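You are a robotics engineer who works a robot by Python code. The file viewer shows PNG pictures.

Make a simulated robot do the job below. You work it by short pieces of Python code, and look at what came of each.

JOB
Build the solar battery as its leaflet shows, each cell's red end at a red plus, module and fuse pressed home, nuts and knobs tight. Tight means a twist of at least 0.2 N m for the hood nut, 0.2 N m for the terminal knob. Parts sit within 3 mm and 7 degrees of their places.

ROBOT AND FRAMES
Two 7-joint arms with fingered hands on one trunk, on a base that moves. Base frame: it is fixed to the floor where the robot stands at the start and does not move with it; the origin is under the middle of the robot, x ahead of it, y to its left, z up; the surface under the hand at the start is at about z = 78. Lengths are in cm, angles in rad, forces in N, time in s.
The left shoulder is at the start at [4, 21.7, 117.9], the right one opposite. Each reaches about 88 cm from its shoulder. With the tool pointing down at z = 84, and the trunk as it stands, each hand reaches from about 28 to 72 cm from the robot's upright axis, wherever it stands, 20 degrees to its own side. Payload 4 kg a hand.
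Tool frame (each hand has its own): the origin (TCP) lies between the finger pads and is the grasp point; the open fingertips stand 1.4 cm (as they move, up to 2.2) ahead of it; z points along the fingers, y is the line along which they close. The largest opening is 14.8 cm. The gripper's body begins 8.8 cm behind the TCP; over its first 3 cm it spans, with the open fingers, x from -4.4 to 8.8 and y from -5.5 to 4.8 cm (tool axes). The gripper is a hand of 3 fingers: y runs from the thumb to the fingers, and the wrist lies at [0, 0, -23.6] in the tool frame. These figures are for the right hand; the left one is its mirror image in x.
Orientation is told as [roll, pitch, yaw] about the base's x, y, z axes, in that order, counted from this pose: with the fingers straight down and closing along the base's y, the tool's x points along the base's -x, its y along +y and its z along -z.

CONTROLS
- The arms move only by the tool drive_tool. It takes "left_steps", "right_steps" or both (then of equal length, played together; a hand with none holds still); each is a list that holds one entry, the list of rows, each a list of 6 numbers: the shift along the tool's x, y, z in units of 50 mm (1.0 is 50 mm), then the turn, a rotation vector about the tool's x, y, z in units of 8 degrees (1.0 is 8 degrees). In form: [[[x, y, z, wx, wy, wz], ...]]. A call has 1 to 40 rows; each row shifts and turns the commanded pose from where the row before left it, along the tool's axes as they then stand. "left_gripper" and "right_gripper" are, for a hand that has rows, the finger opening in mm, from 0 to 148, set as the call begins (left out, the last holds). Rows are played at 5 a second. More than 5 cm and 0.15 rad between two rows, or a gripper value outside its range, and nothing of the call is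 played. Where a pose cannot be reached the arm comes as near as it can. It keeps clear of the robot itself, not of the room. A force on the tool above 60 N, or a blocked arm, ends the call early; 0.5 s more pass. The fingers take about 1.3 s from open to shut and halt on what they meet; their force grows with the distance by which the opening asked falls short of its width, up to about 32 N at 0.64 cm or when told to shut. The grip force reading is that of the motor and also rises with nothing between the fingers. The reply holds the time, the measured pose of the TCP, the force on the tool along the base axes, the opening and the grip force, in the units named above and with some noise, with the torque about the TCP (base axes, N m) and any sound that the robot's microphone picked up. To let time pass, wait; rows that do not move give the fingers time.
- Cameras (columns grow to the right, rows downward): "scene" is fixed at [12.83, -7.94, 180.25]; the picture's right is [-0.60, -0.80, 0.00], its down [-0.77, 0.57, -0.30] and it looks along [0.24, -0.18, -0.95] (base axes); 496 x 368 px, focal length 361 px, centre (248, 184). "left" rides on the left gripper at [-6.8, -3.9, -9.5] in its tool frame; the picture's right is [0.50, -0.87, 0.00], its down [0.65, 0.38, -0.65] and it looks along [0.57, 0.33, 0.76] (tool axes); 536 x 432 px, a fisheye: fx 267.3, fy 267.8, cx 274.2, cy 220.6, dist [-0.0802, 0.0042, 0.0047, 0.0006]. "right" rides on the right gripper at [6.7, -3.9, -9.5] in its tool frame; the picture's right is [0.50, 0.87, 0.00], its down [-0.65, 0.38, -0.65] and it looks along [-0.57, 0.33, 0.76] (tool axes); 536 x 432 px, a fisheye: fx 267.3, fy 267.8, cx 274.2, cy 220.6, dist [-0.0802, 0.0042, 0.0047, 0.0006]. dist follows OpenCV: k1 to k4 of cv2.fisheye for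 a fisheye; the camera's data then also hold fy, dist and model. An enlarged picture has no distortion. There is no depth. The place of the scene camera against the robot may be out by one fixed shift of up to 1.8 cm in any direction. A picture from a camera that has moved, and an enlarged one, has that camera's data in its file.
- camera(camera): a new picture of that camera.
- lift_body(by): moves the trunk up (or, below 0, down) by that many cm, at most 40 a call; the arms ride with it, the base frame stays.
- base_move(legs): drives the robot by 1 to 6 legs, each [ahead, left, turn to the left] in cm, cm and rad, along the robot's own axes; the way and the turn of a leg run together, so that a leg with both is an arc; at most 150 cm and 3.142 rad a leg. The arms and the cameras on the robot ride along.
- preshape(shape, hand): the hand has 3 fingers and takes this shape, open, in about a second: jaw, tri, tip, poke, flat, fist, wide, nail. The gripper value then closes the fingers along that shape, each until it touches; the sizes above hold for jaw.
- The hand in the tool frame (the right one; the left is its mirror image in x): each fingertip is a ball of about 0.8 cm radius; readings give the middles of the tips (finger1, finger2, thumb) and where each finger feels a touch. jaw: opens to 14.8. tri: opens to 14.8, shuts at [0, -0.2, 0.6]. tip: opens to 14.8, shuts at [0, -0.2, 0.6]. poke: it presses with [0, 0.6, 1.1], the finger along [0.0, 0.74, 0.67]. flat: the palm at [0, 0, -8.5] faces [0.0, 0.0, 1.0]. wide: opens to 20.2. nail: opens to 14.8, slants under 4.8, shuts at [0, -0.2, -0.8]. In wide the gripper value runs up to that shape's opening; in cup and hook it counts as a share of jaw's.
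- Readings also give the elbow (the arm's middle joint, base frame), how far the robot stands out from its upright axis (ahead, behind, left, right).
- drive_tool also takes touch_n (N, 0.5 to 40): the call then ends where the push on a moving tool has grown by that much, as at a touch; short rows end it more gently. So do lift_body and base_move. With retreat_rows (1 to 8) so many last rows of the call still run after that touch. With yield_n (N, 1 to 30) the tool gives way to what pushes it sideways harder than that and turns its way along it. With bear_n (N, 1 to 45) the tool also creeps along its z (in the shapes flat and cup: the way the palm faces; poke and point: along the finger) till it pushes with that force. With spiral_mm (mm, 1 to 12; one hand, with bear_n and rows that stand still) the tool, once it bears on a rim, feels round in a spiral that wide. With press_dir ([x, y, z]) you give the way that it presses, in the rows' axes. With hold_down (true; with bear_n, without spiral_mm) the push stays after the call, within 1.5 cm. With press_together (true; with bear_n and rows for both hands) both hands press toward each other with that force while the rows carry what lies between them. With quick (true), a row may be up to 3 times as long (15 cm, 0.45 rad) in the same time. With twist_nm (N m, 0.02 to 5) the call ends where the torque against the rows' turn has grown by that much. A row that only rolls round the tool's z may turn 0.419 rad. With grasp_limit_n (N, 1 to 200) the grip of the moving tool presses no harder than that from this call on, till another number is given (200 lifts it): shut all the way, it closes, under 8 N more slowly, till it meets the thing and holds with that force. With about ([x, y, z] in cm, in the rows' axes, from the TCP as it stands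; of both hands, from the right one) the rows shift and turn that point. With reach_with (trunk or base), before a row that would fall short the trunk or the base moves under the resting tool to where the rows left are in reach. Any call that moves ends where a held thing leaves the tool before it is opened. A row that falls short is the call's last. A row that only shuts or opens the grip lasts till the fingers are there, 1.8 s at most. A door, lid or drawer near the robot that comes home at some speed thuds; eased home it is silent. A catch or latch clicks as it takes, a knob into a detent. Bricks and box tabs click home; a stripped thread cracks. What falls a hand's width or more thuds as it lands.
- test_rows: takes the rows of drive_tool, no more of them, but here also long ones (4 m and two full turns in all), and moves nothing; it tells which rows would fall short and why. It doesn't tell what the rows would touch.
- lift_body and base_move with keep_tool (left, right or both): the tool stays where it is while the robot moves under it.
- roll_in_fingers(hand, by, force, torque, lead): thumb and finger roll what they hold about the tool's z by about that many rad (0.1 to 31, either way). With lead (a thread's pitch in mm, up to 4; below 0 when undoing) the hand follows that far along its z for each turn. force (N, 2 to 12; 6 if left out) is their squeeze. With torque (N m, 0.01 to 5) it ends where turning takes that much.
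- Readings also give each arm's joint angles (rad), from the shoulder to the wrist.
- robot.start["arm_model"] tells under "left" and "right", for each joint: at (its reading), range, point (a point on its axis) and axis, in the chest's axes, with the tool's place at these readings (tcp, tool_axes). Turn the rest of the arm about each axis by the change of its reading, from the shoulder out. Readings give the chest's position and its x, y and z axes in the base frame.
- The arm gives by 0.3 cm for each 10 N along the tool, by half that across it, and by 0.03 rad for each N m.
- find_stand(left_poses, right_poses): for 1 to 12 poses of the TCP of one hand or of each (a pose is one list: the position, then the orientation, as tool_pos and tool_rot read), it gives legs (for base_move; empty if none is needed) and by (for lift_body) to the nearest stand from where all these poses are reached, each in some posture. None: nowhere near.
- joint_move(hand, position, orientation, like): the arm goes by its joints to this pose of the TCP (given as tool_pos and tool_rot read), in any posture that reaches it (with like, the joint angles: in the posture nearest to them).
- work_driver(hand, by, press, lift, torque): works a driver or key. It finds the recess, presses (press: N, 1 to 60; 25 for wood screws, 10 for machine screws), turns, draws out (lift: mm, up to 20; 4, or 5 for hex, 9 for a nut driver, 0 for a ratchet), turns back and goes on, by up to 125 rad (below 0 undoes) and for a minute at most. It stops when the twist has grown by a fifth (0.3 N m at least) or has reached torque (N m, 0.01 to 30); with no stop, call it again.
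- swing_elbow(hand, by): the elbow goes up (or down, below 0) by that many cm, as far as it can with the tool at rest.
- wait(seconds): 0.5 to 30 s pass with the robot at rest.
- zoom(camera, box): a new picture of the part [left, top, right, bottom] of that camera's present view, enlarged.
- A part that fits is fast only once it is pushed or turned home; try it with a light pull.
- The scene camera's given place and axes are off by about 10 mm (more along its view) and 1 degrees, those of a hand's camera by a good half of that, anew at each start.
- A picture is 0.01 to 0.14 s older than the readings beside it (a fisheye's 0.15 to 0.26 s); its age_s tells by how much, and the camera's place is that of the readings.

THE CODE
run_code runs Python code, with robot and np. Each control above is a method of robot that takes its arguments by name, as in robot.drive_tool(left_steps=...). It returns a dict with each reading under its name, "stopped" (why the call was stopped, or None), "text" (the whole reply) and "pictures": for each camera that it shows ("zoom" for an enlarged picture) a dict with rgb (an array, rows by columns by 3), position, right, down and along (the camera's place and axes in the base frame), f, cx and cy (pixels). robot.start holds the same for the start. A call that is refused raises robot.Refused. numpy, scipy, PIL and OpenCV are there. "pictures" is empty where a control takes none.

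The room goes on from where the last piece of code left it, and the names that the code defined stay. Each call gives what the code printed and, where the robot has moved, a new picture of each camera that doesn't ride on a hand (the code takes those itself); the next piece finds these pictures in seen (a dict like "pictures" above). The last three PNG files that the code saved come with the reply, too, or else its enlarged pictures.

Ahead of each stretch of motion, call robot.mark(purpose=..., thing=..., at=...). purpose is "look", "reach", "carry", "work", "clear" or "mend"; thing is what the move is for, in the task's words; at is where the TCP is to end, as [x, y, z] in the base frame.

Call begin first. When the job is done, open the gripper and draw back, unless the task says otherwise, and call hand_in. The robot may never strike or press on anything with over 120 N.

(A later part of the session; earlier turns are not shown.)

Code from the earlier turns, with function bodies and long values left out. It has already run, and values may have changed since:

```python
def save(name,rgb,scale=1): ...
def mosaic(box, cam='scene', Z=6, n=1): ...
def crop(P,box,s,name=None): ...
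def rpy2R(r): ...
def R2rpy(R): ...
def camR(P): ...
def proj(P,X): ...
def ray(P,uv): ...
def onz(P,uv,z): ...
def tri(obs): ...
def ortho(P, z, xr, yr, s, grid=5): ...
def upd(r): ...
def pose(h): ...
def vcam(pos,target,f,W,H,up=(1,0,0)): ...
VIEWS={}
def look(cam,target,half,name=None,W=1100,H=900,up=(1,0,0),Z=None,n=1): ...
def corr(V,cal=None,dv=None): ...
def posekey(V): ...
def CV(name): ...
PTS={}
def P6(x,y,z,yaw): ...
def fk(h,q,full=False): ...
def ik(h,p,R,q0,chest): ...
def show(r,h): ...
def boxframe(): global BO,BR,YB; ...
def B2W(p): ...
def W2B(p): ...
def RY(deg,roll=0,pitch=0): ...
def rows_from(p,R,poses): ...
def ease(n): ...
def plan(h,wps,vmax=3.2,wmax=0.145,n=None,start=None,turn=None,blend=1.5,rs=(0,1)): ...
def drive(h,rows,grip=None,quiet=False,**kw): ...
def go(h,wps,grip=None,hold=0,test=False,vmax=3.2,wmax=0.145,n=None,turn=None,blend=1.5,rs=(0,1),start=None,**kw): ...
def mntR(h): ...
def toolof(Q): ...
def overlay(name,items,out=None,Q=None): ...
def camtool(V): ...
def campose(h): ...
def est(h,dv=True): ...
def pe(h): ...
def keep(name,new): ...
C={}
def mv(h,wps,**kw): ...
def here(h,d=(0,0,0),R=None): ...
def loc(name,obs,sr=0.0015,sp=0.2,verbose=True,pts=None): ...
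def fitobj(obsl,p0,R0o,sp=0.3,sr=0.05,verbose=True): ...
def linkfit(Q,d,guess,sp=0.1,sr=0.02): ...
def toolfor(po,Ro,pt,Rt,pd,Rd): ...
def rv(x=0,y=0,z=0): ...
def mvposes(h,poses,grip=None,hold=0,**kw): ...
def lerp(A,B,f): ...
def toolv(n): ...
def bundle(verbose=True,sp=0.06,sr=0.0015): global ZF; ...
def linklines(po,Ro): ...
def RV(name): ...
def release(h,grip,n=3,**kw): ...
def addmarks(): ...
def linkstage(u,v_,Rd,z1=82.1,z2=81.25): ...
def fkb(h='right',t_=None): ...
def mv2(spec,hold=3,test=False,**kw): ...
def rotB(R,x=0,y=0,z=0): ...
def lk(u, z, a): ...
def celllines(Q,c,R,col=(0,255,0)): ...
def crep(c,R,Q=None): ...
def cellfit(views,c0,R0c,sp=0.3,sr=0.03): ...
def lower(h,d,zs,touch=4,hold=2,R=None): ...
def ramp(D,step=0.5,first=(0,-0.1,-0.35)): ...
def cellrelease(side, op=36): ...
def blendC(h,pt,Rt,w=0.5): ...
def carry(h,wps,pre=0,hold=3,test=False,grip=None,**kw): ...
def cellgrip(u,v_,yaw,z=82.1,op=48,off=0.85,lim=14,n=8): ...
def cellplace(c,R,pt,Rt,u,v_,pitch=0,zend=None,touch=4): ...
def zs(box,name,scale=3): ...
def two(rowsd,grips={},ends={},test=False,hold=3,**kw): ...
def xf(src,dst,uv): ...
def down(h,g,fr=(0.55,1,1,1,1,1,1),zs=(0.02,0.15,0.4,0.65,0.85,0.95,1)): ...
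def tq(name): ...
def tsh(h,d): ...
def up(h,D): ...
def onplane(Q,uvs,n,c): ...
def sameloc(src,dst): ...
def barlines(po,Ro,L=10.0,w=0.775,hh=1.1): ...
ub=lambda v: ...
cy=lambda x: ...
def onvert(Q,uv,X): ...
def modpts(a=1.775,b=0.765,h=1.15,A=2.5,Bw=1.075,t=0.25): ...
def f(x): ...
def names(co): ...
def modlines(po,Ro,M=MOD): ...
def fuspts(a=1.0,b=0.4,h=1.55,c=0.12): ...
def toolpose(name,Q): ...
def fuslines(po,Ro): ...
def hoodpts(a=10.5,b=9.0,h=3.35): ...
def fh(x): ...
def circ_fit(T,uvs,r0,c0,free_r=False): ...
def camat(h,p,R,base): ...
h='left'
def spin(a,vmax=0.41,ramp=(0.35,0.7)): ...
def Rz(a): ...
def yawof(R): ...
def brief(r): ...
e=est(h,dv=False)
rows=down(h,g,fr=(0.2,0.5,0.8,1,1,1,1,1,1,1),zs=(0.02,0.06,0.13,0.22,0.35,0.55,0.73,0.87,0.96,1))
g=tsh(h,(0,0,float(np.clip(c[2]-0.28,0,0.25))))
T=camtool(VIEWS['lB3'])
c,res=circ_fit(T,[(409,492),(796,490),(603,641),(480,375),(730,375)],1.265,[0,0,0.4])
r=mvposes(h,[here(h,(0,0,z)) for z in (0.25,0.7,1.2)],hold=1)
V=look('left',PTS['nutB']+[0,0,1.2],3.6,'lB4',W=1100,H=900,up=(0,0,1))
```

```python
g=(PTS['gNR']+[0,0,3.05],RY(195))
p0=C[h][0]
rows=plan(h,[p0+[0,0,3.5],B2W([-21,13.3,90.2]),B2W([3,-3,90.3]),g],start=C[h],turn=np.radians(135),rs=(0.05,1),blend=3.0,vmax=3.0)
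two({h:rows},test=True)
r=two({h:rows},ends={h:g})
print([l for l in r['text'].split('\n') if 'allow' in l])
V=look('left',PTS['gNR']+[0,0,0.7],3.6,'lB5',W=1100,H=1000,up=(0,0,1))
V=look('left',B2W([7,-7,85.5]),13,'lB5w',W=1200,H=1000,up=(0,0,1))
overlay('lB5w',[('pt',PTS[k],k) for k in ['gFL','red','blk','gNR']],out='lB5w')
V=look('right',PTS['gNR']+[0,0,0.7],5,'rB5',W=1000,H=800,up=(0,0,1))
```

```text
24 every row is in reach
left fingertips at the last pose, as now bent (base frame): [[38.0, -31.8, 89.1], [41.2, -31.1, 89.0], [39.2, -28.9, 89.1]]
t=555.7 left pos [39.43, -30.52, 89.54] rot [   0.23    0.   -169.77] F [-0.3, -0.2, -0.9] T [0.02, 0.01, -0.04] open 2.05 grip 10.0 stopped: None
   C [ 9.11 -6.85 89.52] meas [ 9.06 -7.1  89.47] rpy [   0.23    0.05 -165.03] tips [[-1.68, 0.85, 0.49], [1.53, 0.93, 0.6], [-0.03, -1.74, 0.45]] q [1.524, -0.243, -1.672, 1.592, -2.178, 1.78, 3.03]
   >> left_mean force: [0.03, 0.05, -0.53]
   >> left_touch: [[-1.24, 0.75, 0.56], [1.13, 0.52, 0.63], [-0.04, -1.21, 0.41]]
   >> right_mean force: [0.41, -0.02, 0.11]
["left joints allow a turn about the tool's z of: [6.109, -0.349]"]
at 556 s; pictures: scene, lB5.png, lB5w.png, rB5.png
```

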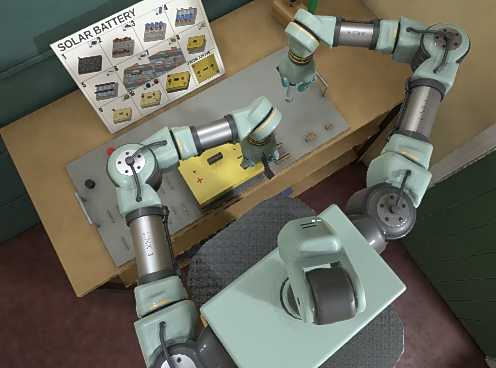

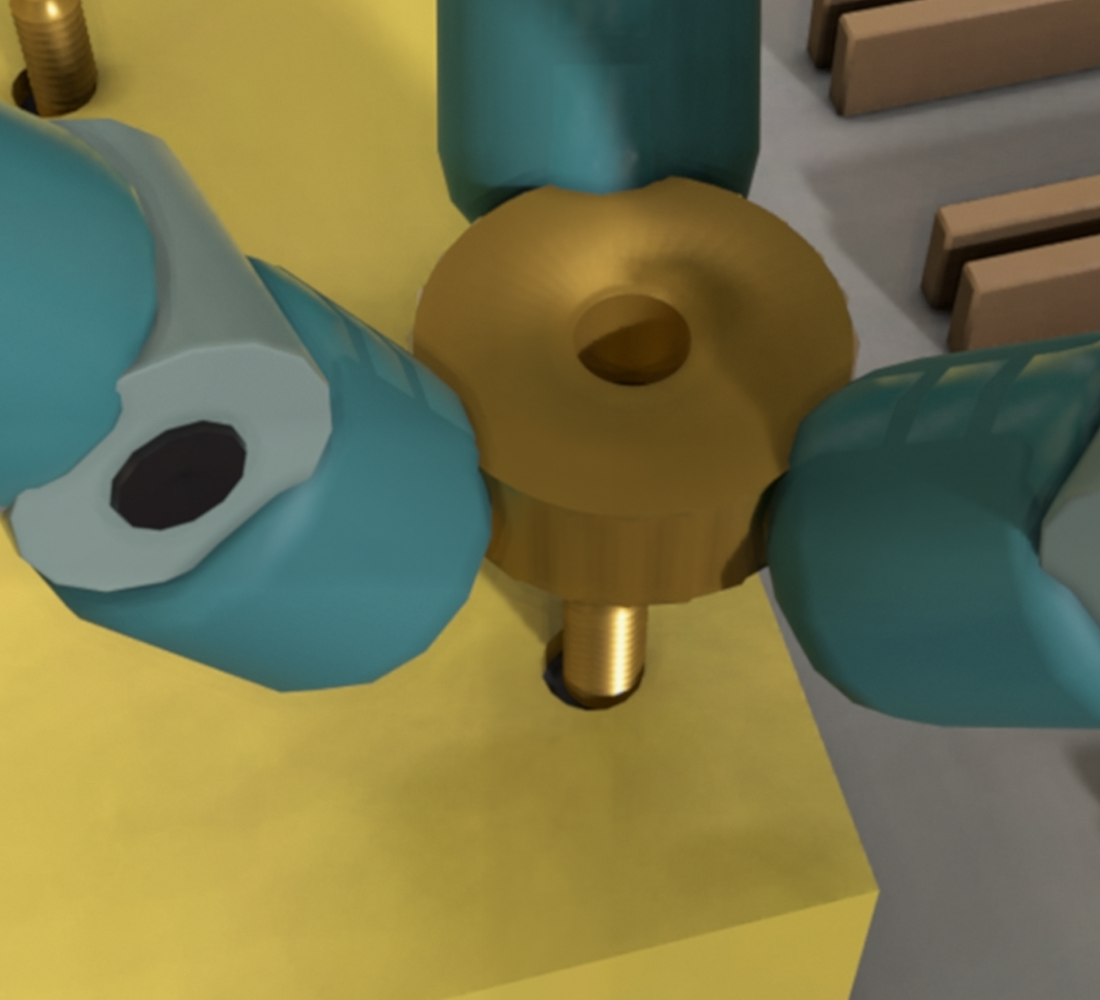

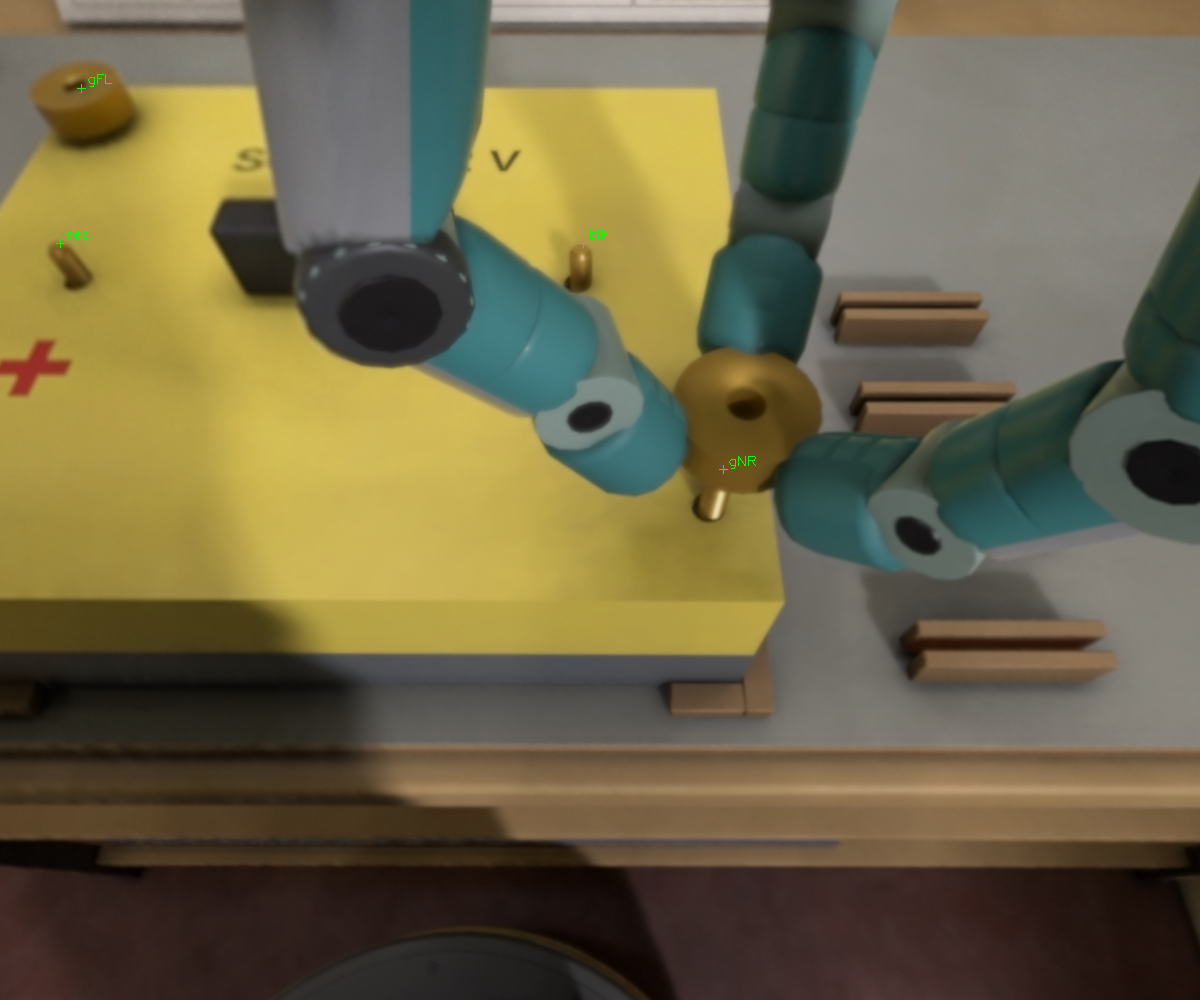

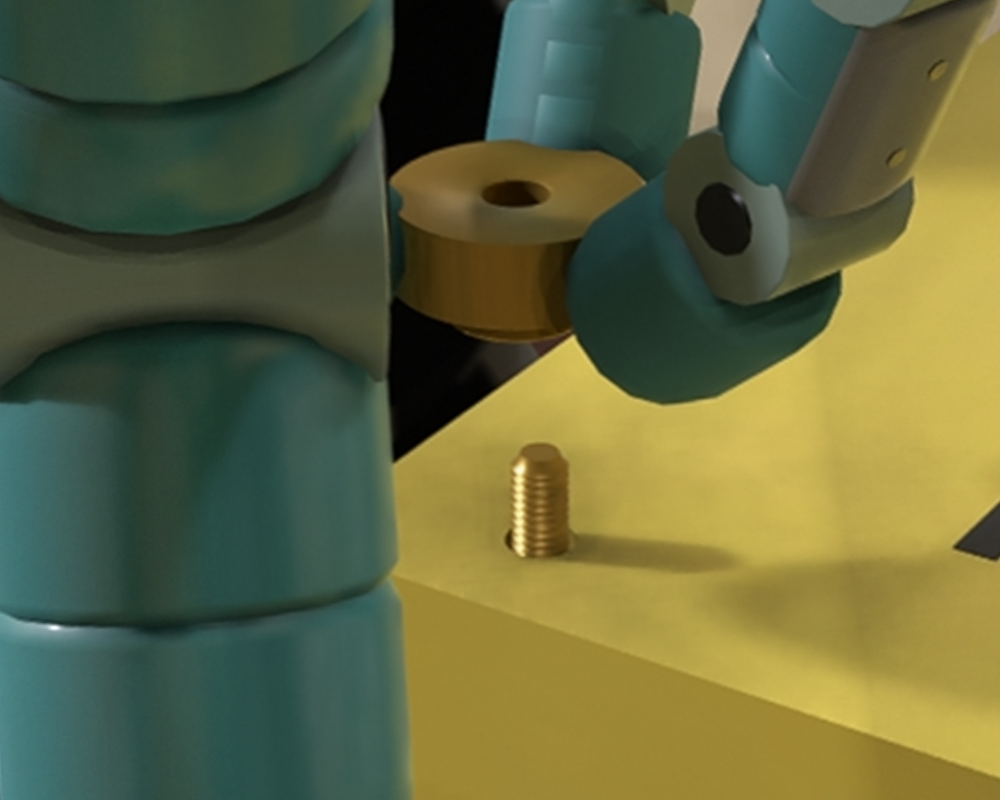

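```python
def offs(views,P,zn):
    "views: (Q, uv on post axis list, uv nut centre); returns nut - post in box axes"
    A=[];b=[]
    for Q,ups,un in views:
        o=Q['position'];dp=np.mean([ray(Q,u)[0][:2]/np.linalg.norm(ray(Q,u)[0][:2]) for u in ups],0);dp/=np.linalg.norm(dp)
        n=np.array([-dp[1],dp[0]]);dn=ray(Q,un)[0][:2];dn=dn/np.linalg.norm(dn)
        A.append(n);b.append((dn@n)*np.linalg.norm(P[:2]-o[:2]))
    print('  lateral',np.round(b,3),'dirs',np.round(np.array(A)@BR[:2,:2],2).tolist())
    x=np.linalg.lstsq(np.array(A),np.array(b),rcond=None)[0];return BR.T@np.r_[x,0]
QL=CV('lB5');QR=CV('rB5')
o=offs([(QL,[(606,610),(603,675)],(633,339)),(QR,[(540,451),(541,545)],(516,193))],PTS['gNR'],0);print(o)
Q=loc('lB5w',{'blk':(581,250),'red':(58,245),'tNR':xf('lB5','lB5w',(878,889)),'b':xf('lB5','lB5w',(603,672))},pts={'tNR':B2W([10.42,-9.1,85.32]),'b':PTS['gNR']*[1,1,0]+[0,0,85.32]})
pt,Rt=Q['toolpose']
T=camtool(VIEWS['lB5']);c,res=circ_fit(T,[(413,340),(853,343),(633,516),(490,212),(780,213)],1.265,[0,0,0.4]);print(c,res,onz(T,[(633,339)],c[2]))
print('nut top',W2B(pt+Rt@c))
```

```text
lateral [-0.116  0.235] dirs [[-0.96, 0.3], [0.54, -0.84]]
[ 0.043 -0.252  0.   ]
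loc lB5w d [ 0.132 -0.089  0.081] [-0.085  0.014  0.104] res {'blk': [-0.5, -0.5], 'red': [-0.3, 2.9], 'tNR': [0.2, 0.9], 'b': [0.6, -5.1]} 
  tool box [ 9.16 -6.99 89.52] rpy [   0.31    0.07 -164.93]
[-0.058  0.012  0.345] [-0.001 -0.015  0.007 -0.007  0.015] [[-0.092 -0.015  0.345]]
nut top [ 9.186 -7.039 89.176]
at 556 s; pictures: none, as the robot has not moved
```

```python
A=C[h];off=BR@np.array([-0.04,0.24,0])
poses=[(A[0]+off*f+[0,0,-dz],A[1]) for f,dz in [(0.8,0.35),(1,0.75),(1,1.1),(1,1.35),(1,1.55),(1,1.73),(1,1.9),(1,2.05),(1,2.18),(1,2.3),(1,2.42),(1,2.54),(1,2.66)]]
r=mvposes(h,poses,touch_n=3,hold=1)
V=look('left',PTS['gNR']+[0,0,0.0],3.2,'lB6',W=1100,H=1000,up=(0,0,1))
V=look('right',PTS['gNR']+[0,0,0.0],3.5,'rB6',W=1000,H=800,up=(0,0,1))
```

```text
t=558.1 left pos [39.8, -30.63, 87.85] rot [   0.23    0.   -169.77] F [-1.2, 0.0, -1.1] T [0.0, -0.01, 0.02] open 2.04 grip 9.9 stopped: stopped in row 10 (left hand): the force on the tool changed by as much as was asked; the commanded pose now lies on the row's line, as far along as the tool got
   >> left_touch: [[-1.33, 0.7, 0.58], [1.03, 0.62, 0.57], [-0.05, -1.14, 0.48]]
   C [ 9.12 -6.76 87.7 ] meas [ 9.12 -6.76 87.7 ] rpy [   0.26    0.01 -165.06] tips [[-1.68, 0.85, 0.49], [1.53, 0.93, 0.6], [-0.03, -1.74, 0.45]]
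at 558 s; pictures: scene, lB6.png, rB6.png
```

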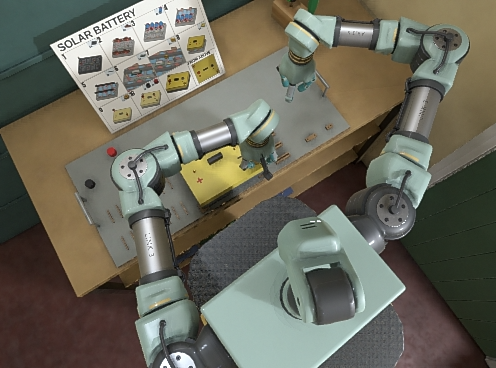

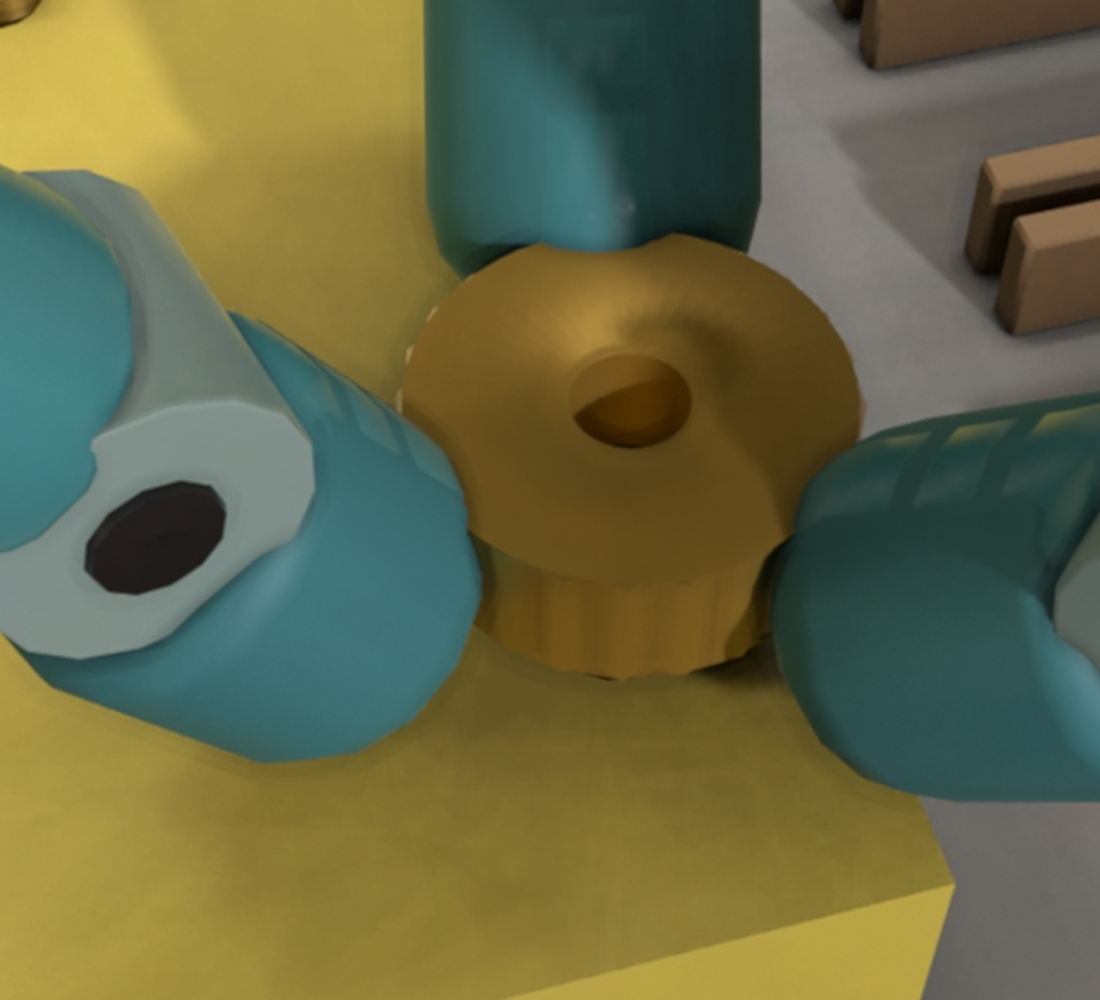

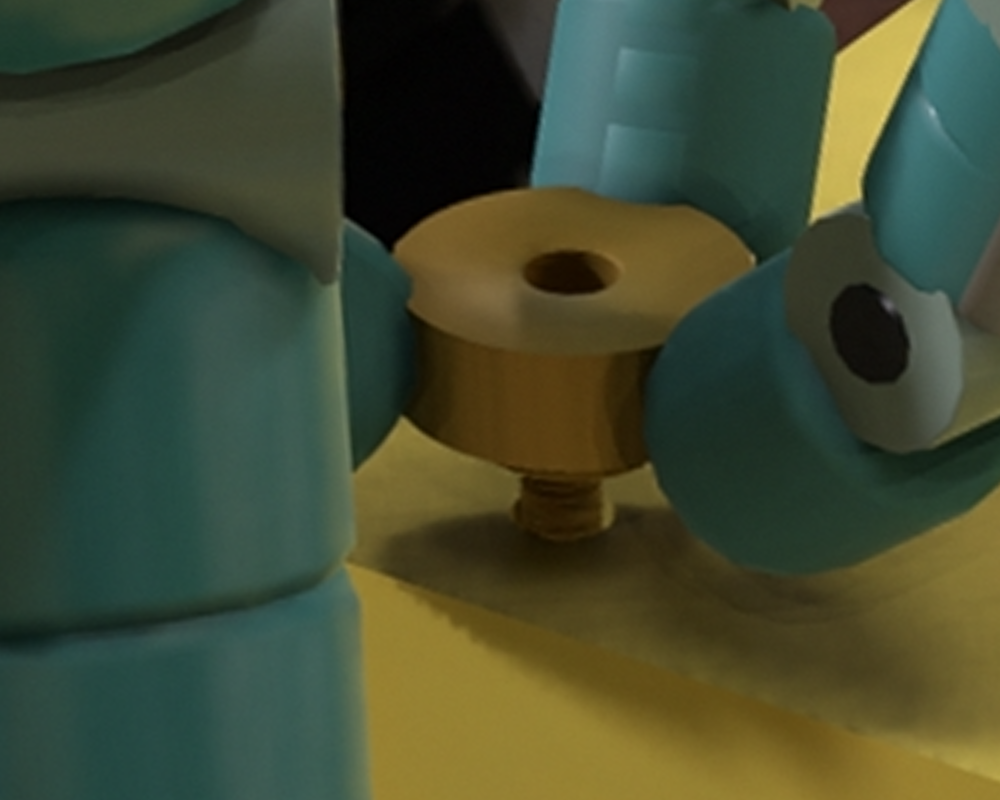

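```python
A=C[h];off=BR@np.array([0.0,-0.04,0])
poses=[(A[0]+off+[0,0,-dz],A[1]) for dz in np.arange(1,9)*0.11]
r=mvposes(h,poses,touch_n=3,hold=1)
brief(r)
V=look('left',PTS['gNR']+[0,0,0.0],3.2,'lB7',W=1100,H=1000,up=(0,0,1))
V=look('right',PTS['gNR']+[0,0,0.0],3.5,'rB7',W=1000,H=800,up=(0,0,1))
```

```text
t=560.3 left pos [39.77, -30.51, 87.17] rot [   0.23    0.   -169.77] F [-1.7, 0.9, 0.7] T [-0.01, -0.02, 0.04] open 2.11 grip 9.8 stopped: stopped in row 8 (left hand): the force on the tool changed by as much as was asked; the commanded pose now lies on the row's line, as far along as the tool got
   >> left_touch: [[-1.25, 0.73, 0.69], [1.14, 0.63, 0.56], [-0.04, -1.07, 0.51]]
   C [ 8.95 -6.8  87.21] meas [ 8.95 -6.8  87.21] rpy [   0.23    0.03 -165.03] tips [[-1.68, 0.85, 0.49], [1.53, 0.93, 0.6], [-0.03, -1.74, 0.45]]
time_s: 560.3
left_tool_pos: [39.77, -30.51, 87.17]
left_tool_rot: [0.004, 0.0, -2.963]
left_force: [-1.7, 0.9, 0.7]
left_wrist_torque: [-0.01, -0.02, 0.04]
left_opening: 2.11
left_finger_force: 9.8
left_fingertips: [[-1.68, 0.85, 0.49], [1.53, 0.93, 0.6], [-0.03, -1.74, 0.45]]
left_touch: [[-1.25, 0.73, 0.69], [1.14, 0.63, 0.56], [-0.04, -1.07, 0.51]]
left_joint angles: [1.456, -0.239, -1.669, 1.569, -2.255, 1.806, 2.998]
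left joints allow a turn about the tool's z of: [6.109, -0.349]
stopped in row 8 (left hand): the force on the tool changed by as much as was asked; the commanded pose now lies on the row's line, as far along as the tool got
at 560 s; pictures: scene, lB7.png, rB7.png
```

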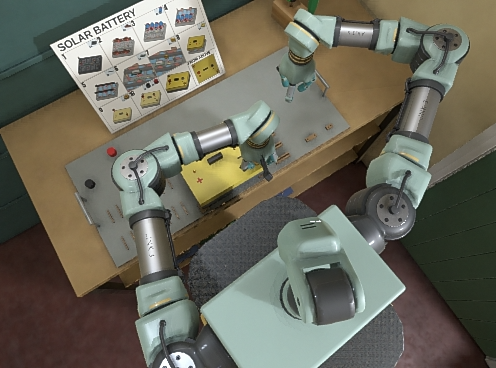

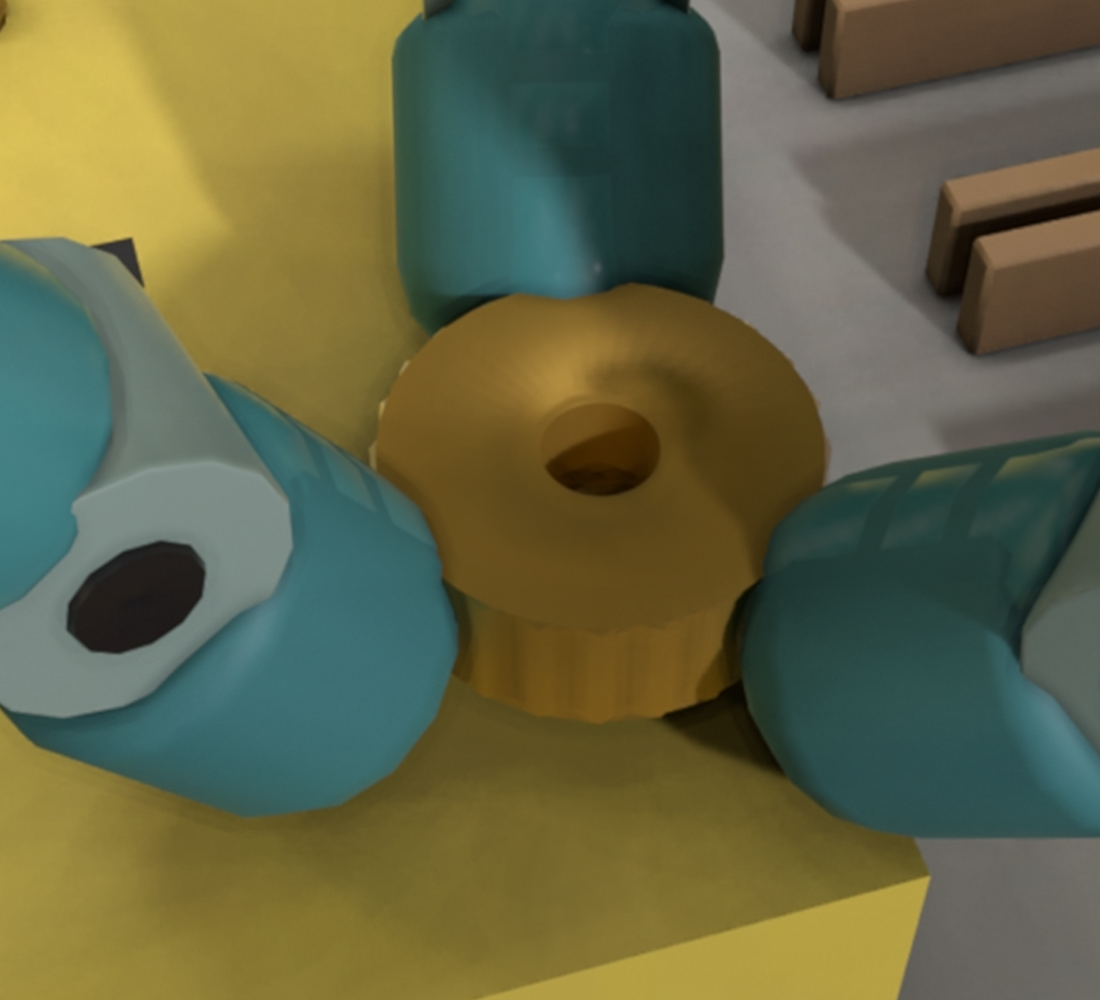

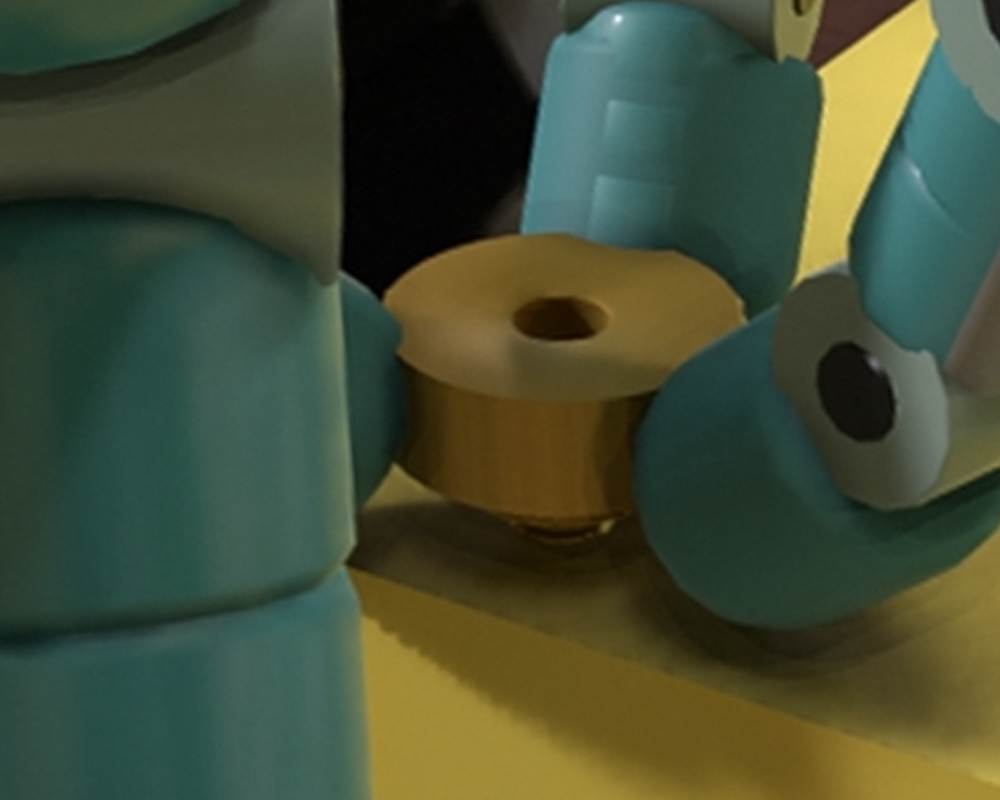

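```python
robot.mark(purpose='work',thing='hood nut',at=(C[h][0]-[0,0,0.35]).tolist())
P0=C[h][0].copy()
a=np.radians(315);rows=spin(a)
two({h:rows},test=True)
r=two({h:rows},ends={h:(C[h][0],C[h][1]@Rz(a))},hold=0,bear_n=2,twist_nm=0.25)
brief(r)
V=look('left',PTS['gNR']+[0,0,0.0],3.2,'lB8',W=1100,H=1000,up=(0,0,1))
V=look('right',PTS['gNR']+[0,0,0.0],3.5,'rB8',W=1000,H=800,up=(0,0,1))
```

```text
19 every row is in reach
left fingertips at the last pose, as now bent (base frame): [[39.5, -32.4, 86.7], [41.3, -29.8, 86.7], [38.3, -29.5, 86.8]]
t=564.6 left pos [39.64, -30.58, 87.21] rot [   0.11    0.23 -125.08] F [-2.4, -0.4, 1.4] T [-0.01, 0.01, 0.02] open 2.11 grip 10.4 stopped: None
   C [ 8.95 -6.8  87.21] meas [ 9.09 -6.84 87.18] rpy [   0.12    0.18 -120.26] tips [[-1.79, 0.89, 0.57], [1.53, 0.93, 0.6], [0.03, -1.66, 0.6]] q [1.796, -0.335, -2.018, 1.567, -1.679, 1.25, -2.309]
   >> left_touch: [[-1.26, 0.67, 0.52], [1.02, 0.7, 0.56], [0.02, -1.14, 0.63]]
time_s: 564.6
left_tool_pos: [39.64, -30.58, 87.21]
left_tool_rot: [0.002, 0.004, -2.183]
left_force: [-2.4, -0.4, 1.4]
left_wrist_torque: [-0.01, 0.01, 0.02]
left_opening: 2.11
left_finger_force: 10.4
left_fingertips: [[-1.79, 0.89, 0.57], [1.53, 0.93, 0.6], [0.03, -1.66, 0.6]]
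left_touch: [[-1.26, 0.67, 0.52], [1.02, 0.7, 0.56], [0.02, -1.14, 0.63]]
left_joint angles: [1.796, -0.335, -2.018, 1.567, -1.679, 1.25, -2.309]
left joints allow a turn about the tool's z of: [0.698, -5.934]
at 565 s; pictures: scene, lB8.png, rB8.png
```

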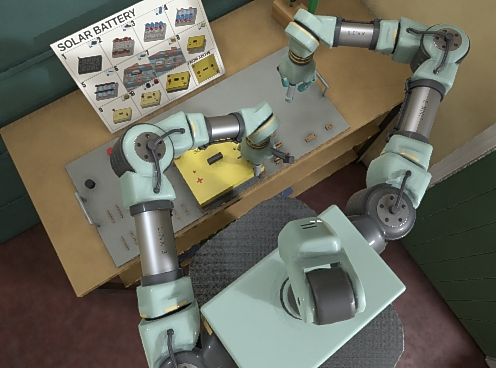

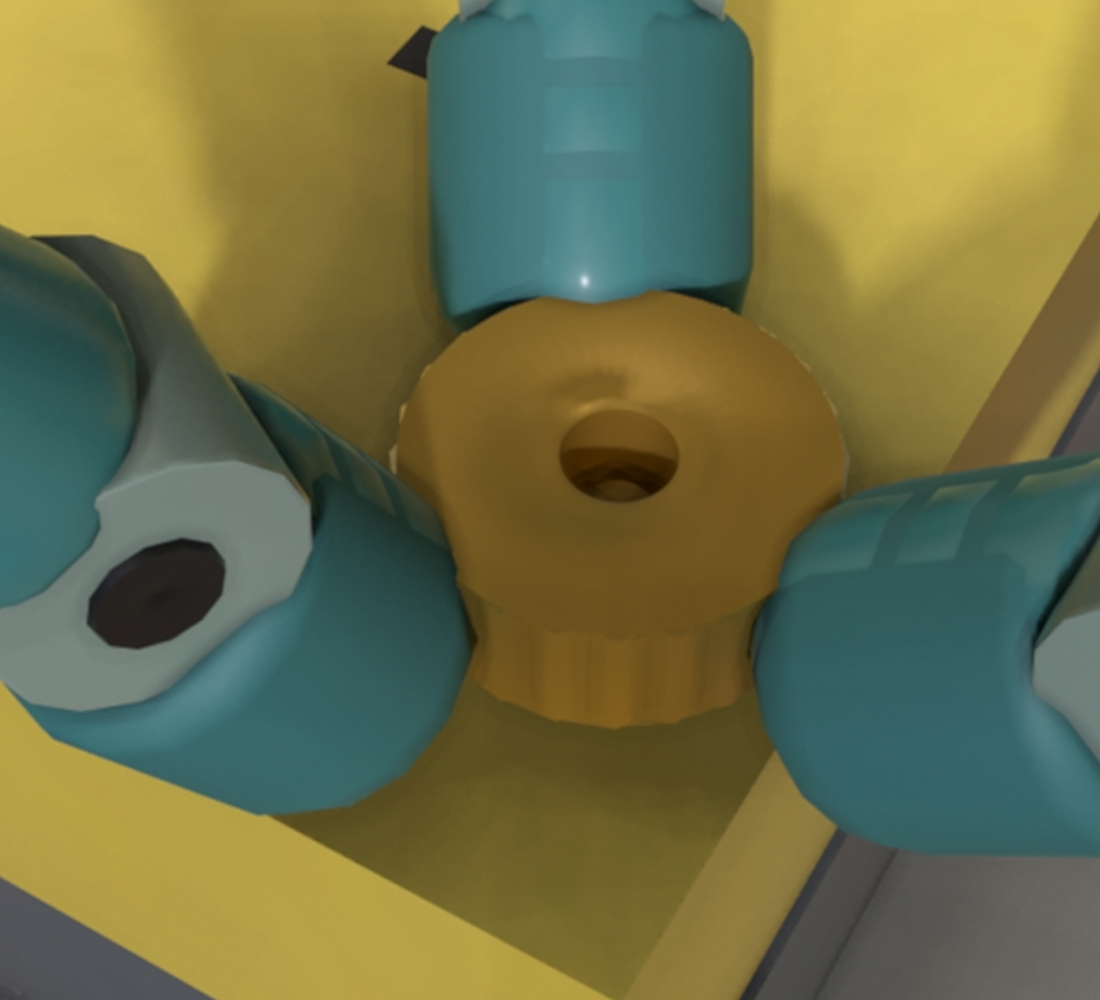

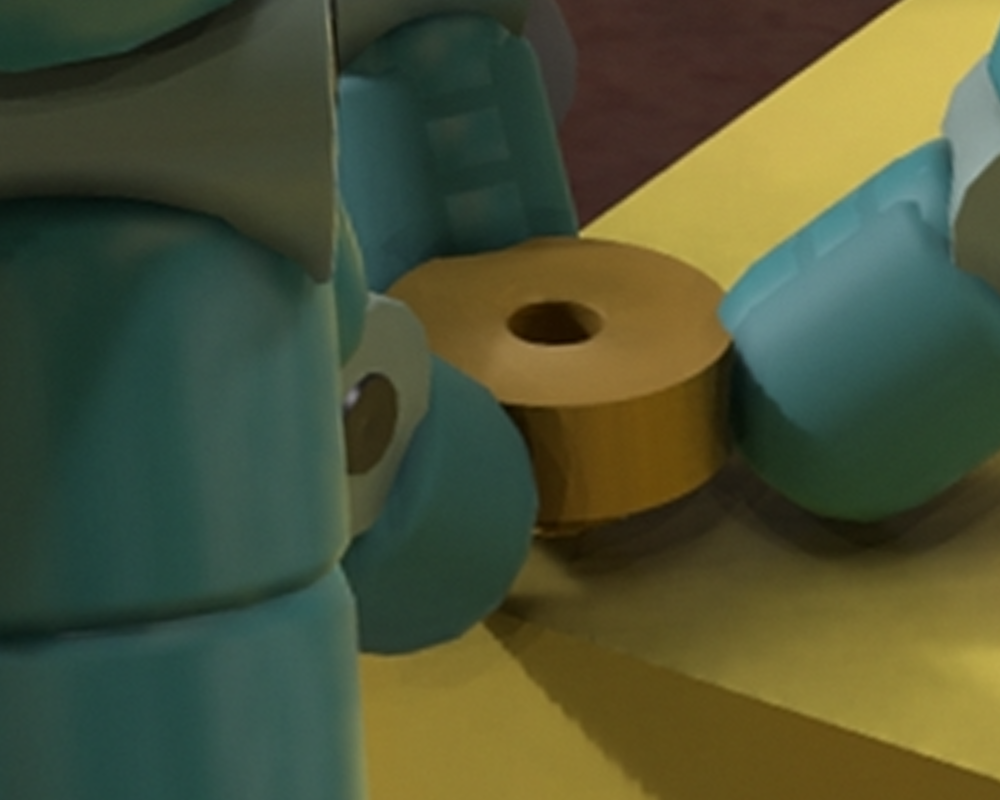

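```python
def cycle(h,yaw_hi,yaw_lo,dz=0.085,dxy=(0,0),force=12,twist=0.2,vmax=0.41,opening=33):
    y=yawof(C[h][1]);back=np.radians((yaw_hi-y)%360)
    g=(C[h][0]+[dxy[0],dxy[1],-dz],C[h][1])
    rows=[[0]*6]+rows_from(*C[h],[g])+spin(-back)
    r=two({h:rows},grips={h:opening},ends={h:(g[0],g[1]@Rz(-back))},hold=0)
    if r['stopped']: return r
    a=np.radians(yaw_hi-yaw_lo)
    r=two({h:[[0]*6]*2+spin(a,vmax=vmax)},grips={h:0},ends={h:(C[h][0],C[h][1]@Rz(a))},hold=0,grasp_limit_n=force,twist_nm=twist)
    return r
C[h]=(np.r_[C[h][0][:2],est(h)[0][2]],C[h][1])
r=cycle(h,185,-125,dz=0.06,dxy=(-0.04,0))
V=look('left',PTS['gNR']+[0,0,0.0],3.2,'lB9',W=1100,H=1000,up=(0,0,1))
```

```text
t=569.3 left pos [39.72, -30.52, 87.03] rot [  -0.11   -0.11 -179.51] F [0.1, 0.6, 0.4] T [0.03, -0.01, 0.03] open 3.28 grip 0.2 stopped: None
   C [ 8.95 -6.84 87.12] meas [ 9.01 -6.83 86.97] rpy [  -0.14   -0.14 -174.86] tips [[-2.24, 1.18, 0.57], [2.15, 1.38, 0.61], [0.0, -2.35, 0.63]] q [1.508, -0.251, -1.735, 1.562, -2.154, 1.707, 2.875]
t=574.6 left pos [39.63, -30.58, 87.02] rot [   0.4    -0.11 -129.83] F [-0.7, 0.5, -0.6] T [-0.03, 0.0, -0.02] open 2.0 grip 12.0 stopped: None
   C [ 8.95 -6.84 87.12] meas [ 9.1  -6.88 86.89] rpy [   0.41   -0.06 -125.08] tips [[-1.75, 0.93, 0.62], [1.5, 0.9, 0.59], [-0.09, -1.72, 0.5]] q [1.801, -0.34, -2.032, 1.573, -1.67, 1.223, -2.379]
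   >> left_touch: [[-1.19, 0.7, 0.61], [1.07, 0.61, 0.61], [-0.02, -1.26, 0.48]]
at 575 s; pictures: scene, lB9.png
```

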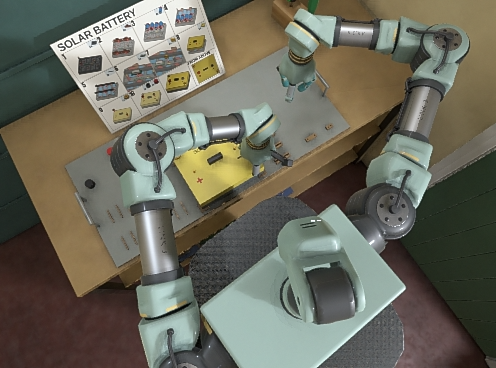

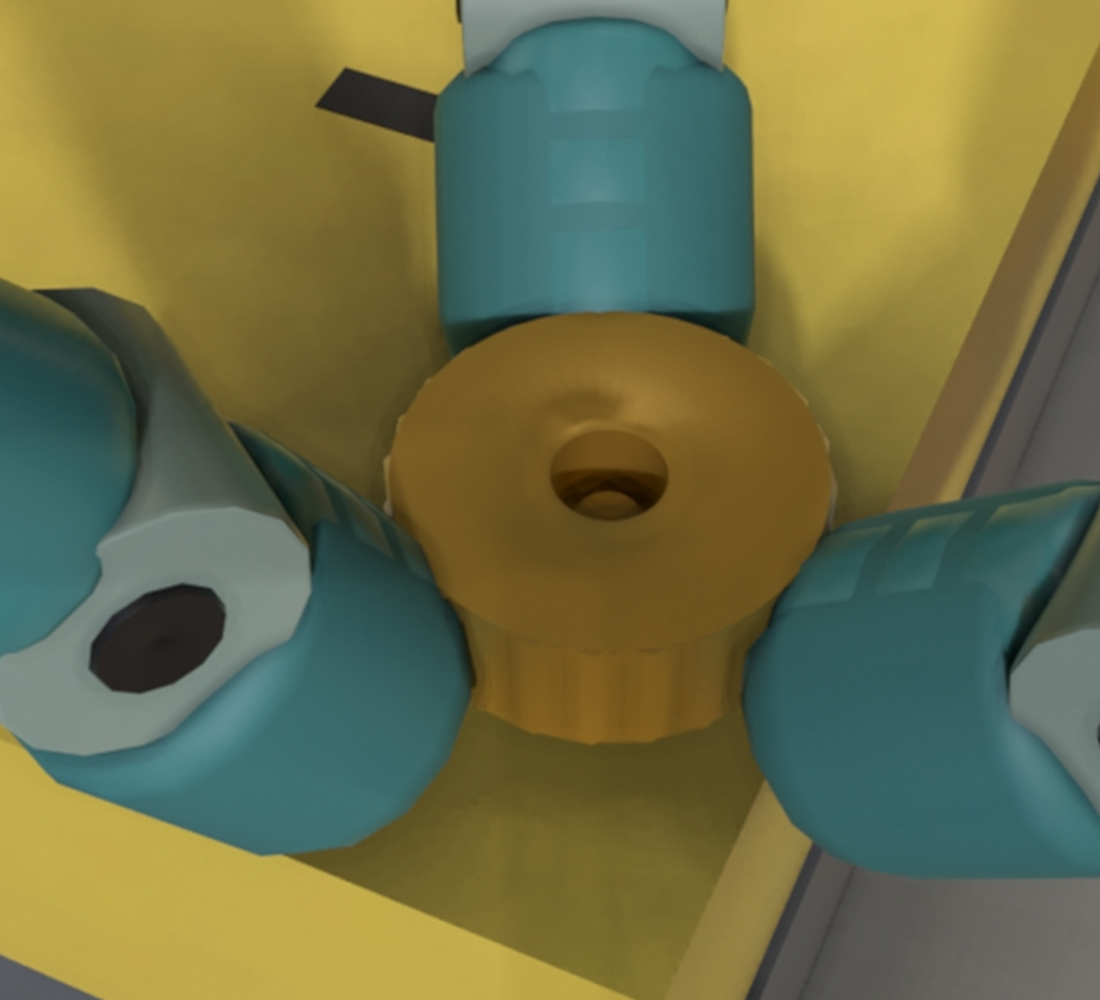

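```python
r=cycle(h,185,-125,dz=0.02)
if not r['stopped']: r=cycle(h,185,-125,dz=0.04)
V=look('left',PTS['gNR']+[0,0,0.0],3.2,'lB10',W=1100,H=1000,up=(0,0,1))
V=look('right',PTS['gNR']+[0,0,0.0],3.5,'rB10',W=1000,H=800,up=(0,0,1))
```

```text
t=579.5 left pos [39.67, -30.56, 87.17] rot [   0.17    0.17 -179.68] F [-0.5, -0.8, 0.7] T [0.0, 0.0, 0.03] open 3.42 grip 0.0 stopped: None
   C [ 8.95 -6.84 87.1 ] meas [ 9.06 -6.79 87.12] rpy [   0.14    0.17 -174.97] tips [[-2.17, 1.28, 0.59], [2.09, 1.23, 0.56], [0.03, -2.43, 0.57]] q [1.525, -0.251, -1.744, 1.569, -2.135, 1.686, 2.889]
t=584.5 left pos [39.63, -30.67, 87.11] rot [  -0.06   -0.23 -130.06] F [-1.5, -2.3, 0.0] T [-0.03, 0.03, 0.0] open 2.24 grip 11.8 stopped: None
   C [ 8.95 -6.84 87.1 ] meas [ 9.04 -6.86 87.05] rpy [  -0.08   -0.22 -125.27] tips [[-1.57, 0.87, 0.63], [1.49, 0.92, 0.54], [-0.04, -1.8, 0.52]] q [1.801, -0.339, -2.03, 1.564, -1.656, 1.229, -2.398]
   >> left_touch: [[-1.1, 0.74, 0.54], [1.13, 0.58, 0.42], [0.01, -1.11, 0.46]]
t=589.4 left pos [39.77, -30.47, 87.09] rot [   0.      0.06 -179.74] F [-0.6, 0.2, -0.5] T [0.01, 0.0, -0.03] open 3.37 grip 0.1 stopped: None
   C [ 8.95 -6.84 87.06] meas [ 8.94 -6.79 87.05] rpy [  -0.01    0.03 -174.98] tips [[-2.1, 1.24, 0.63], [2.14, 1.25, 0.57], [0.04, -2.45, 0.54]] q [1.539, -0.253, -1.758, 1.567, -2.108, 1.665, 2.896]
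t=594.2 left pos [39.62, -30.54, 87.0] rot [   0.06   -0.23 -129.83] F [-1.1, -3.7, 0.6] T [0.03, 0.02, -0.01] open 2.04 grip 12.0 stopped: None
   C [ 8.95 -6.84 87.06] meas [ 9.03 -6.92 86.98] rpy [   0.03   -0.27 -125.06] tips [[-1.61, 0.89, 0.61], [1.5, 0.91, 0.47], [-0.07, -1.79, 0.6]] q [1.806, -0.339, -2.03, 1.571, -1.656, 1.223, -2.389]
   >> left_touch: [[-1.18, 0.78, 0.6], [1.12, 0.61, 0.59], [0.01, -1.14, 0.63]]
at 594 s; pictures: scene, lB10.png, rB10.png
```

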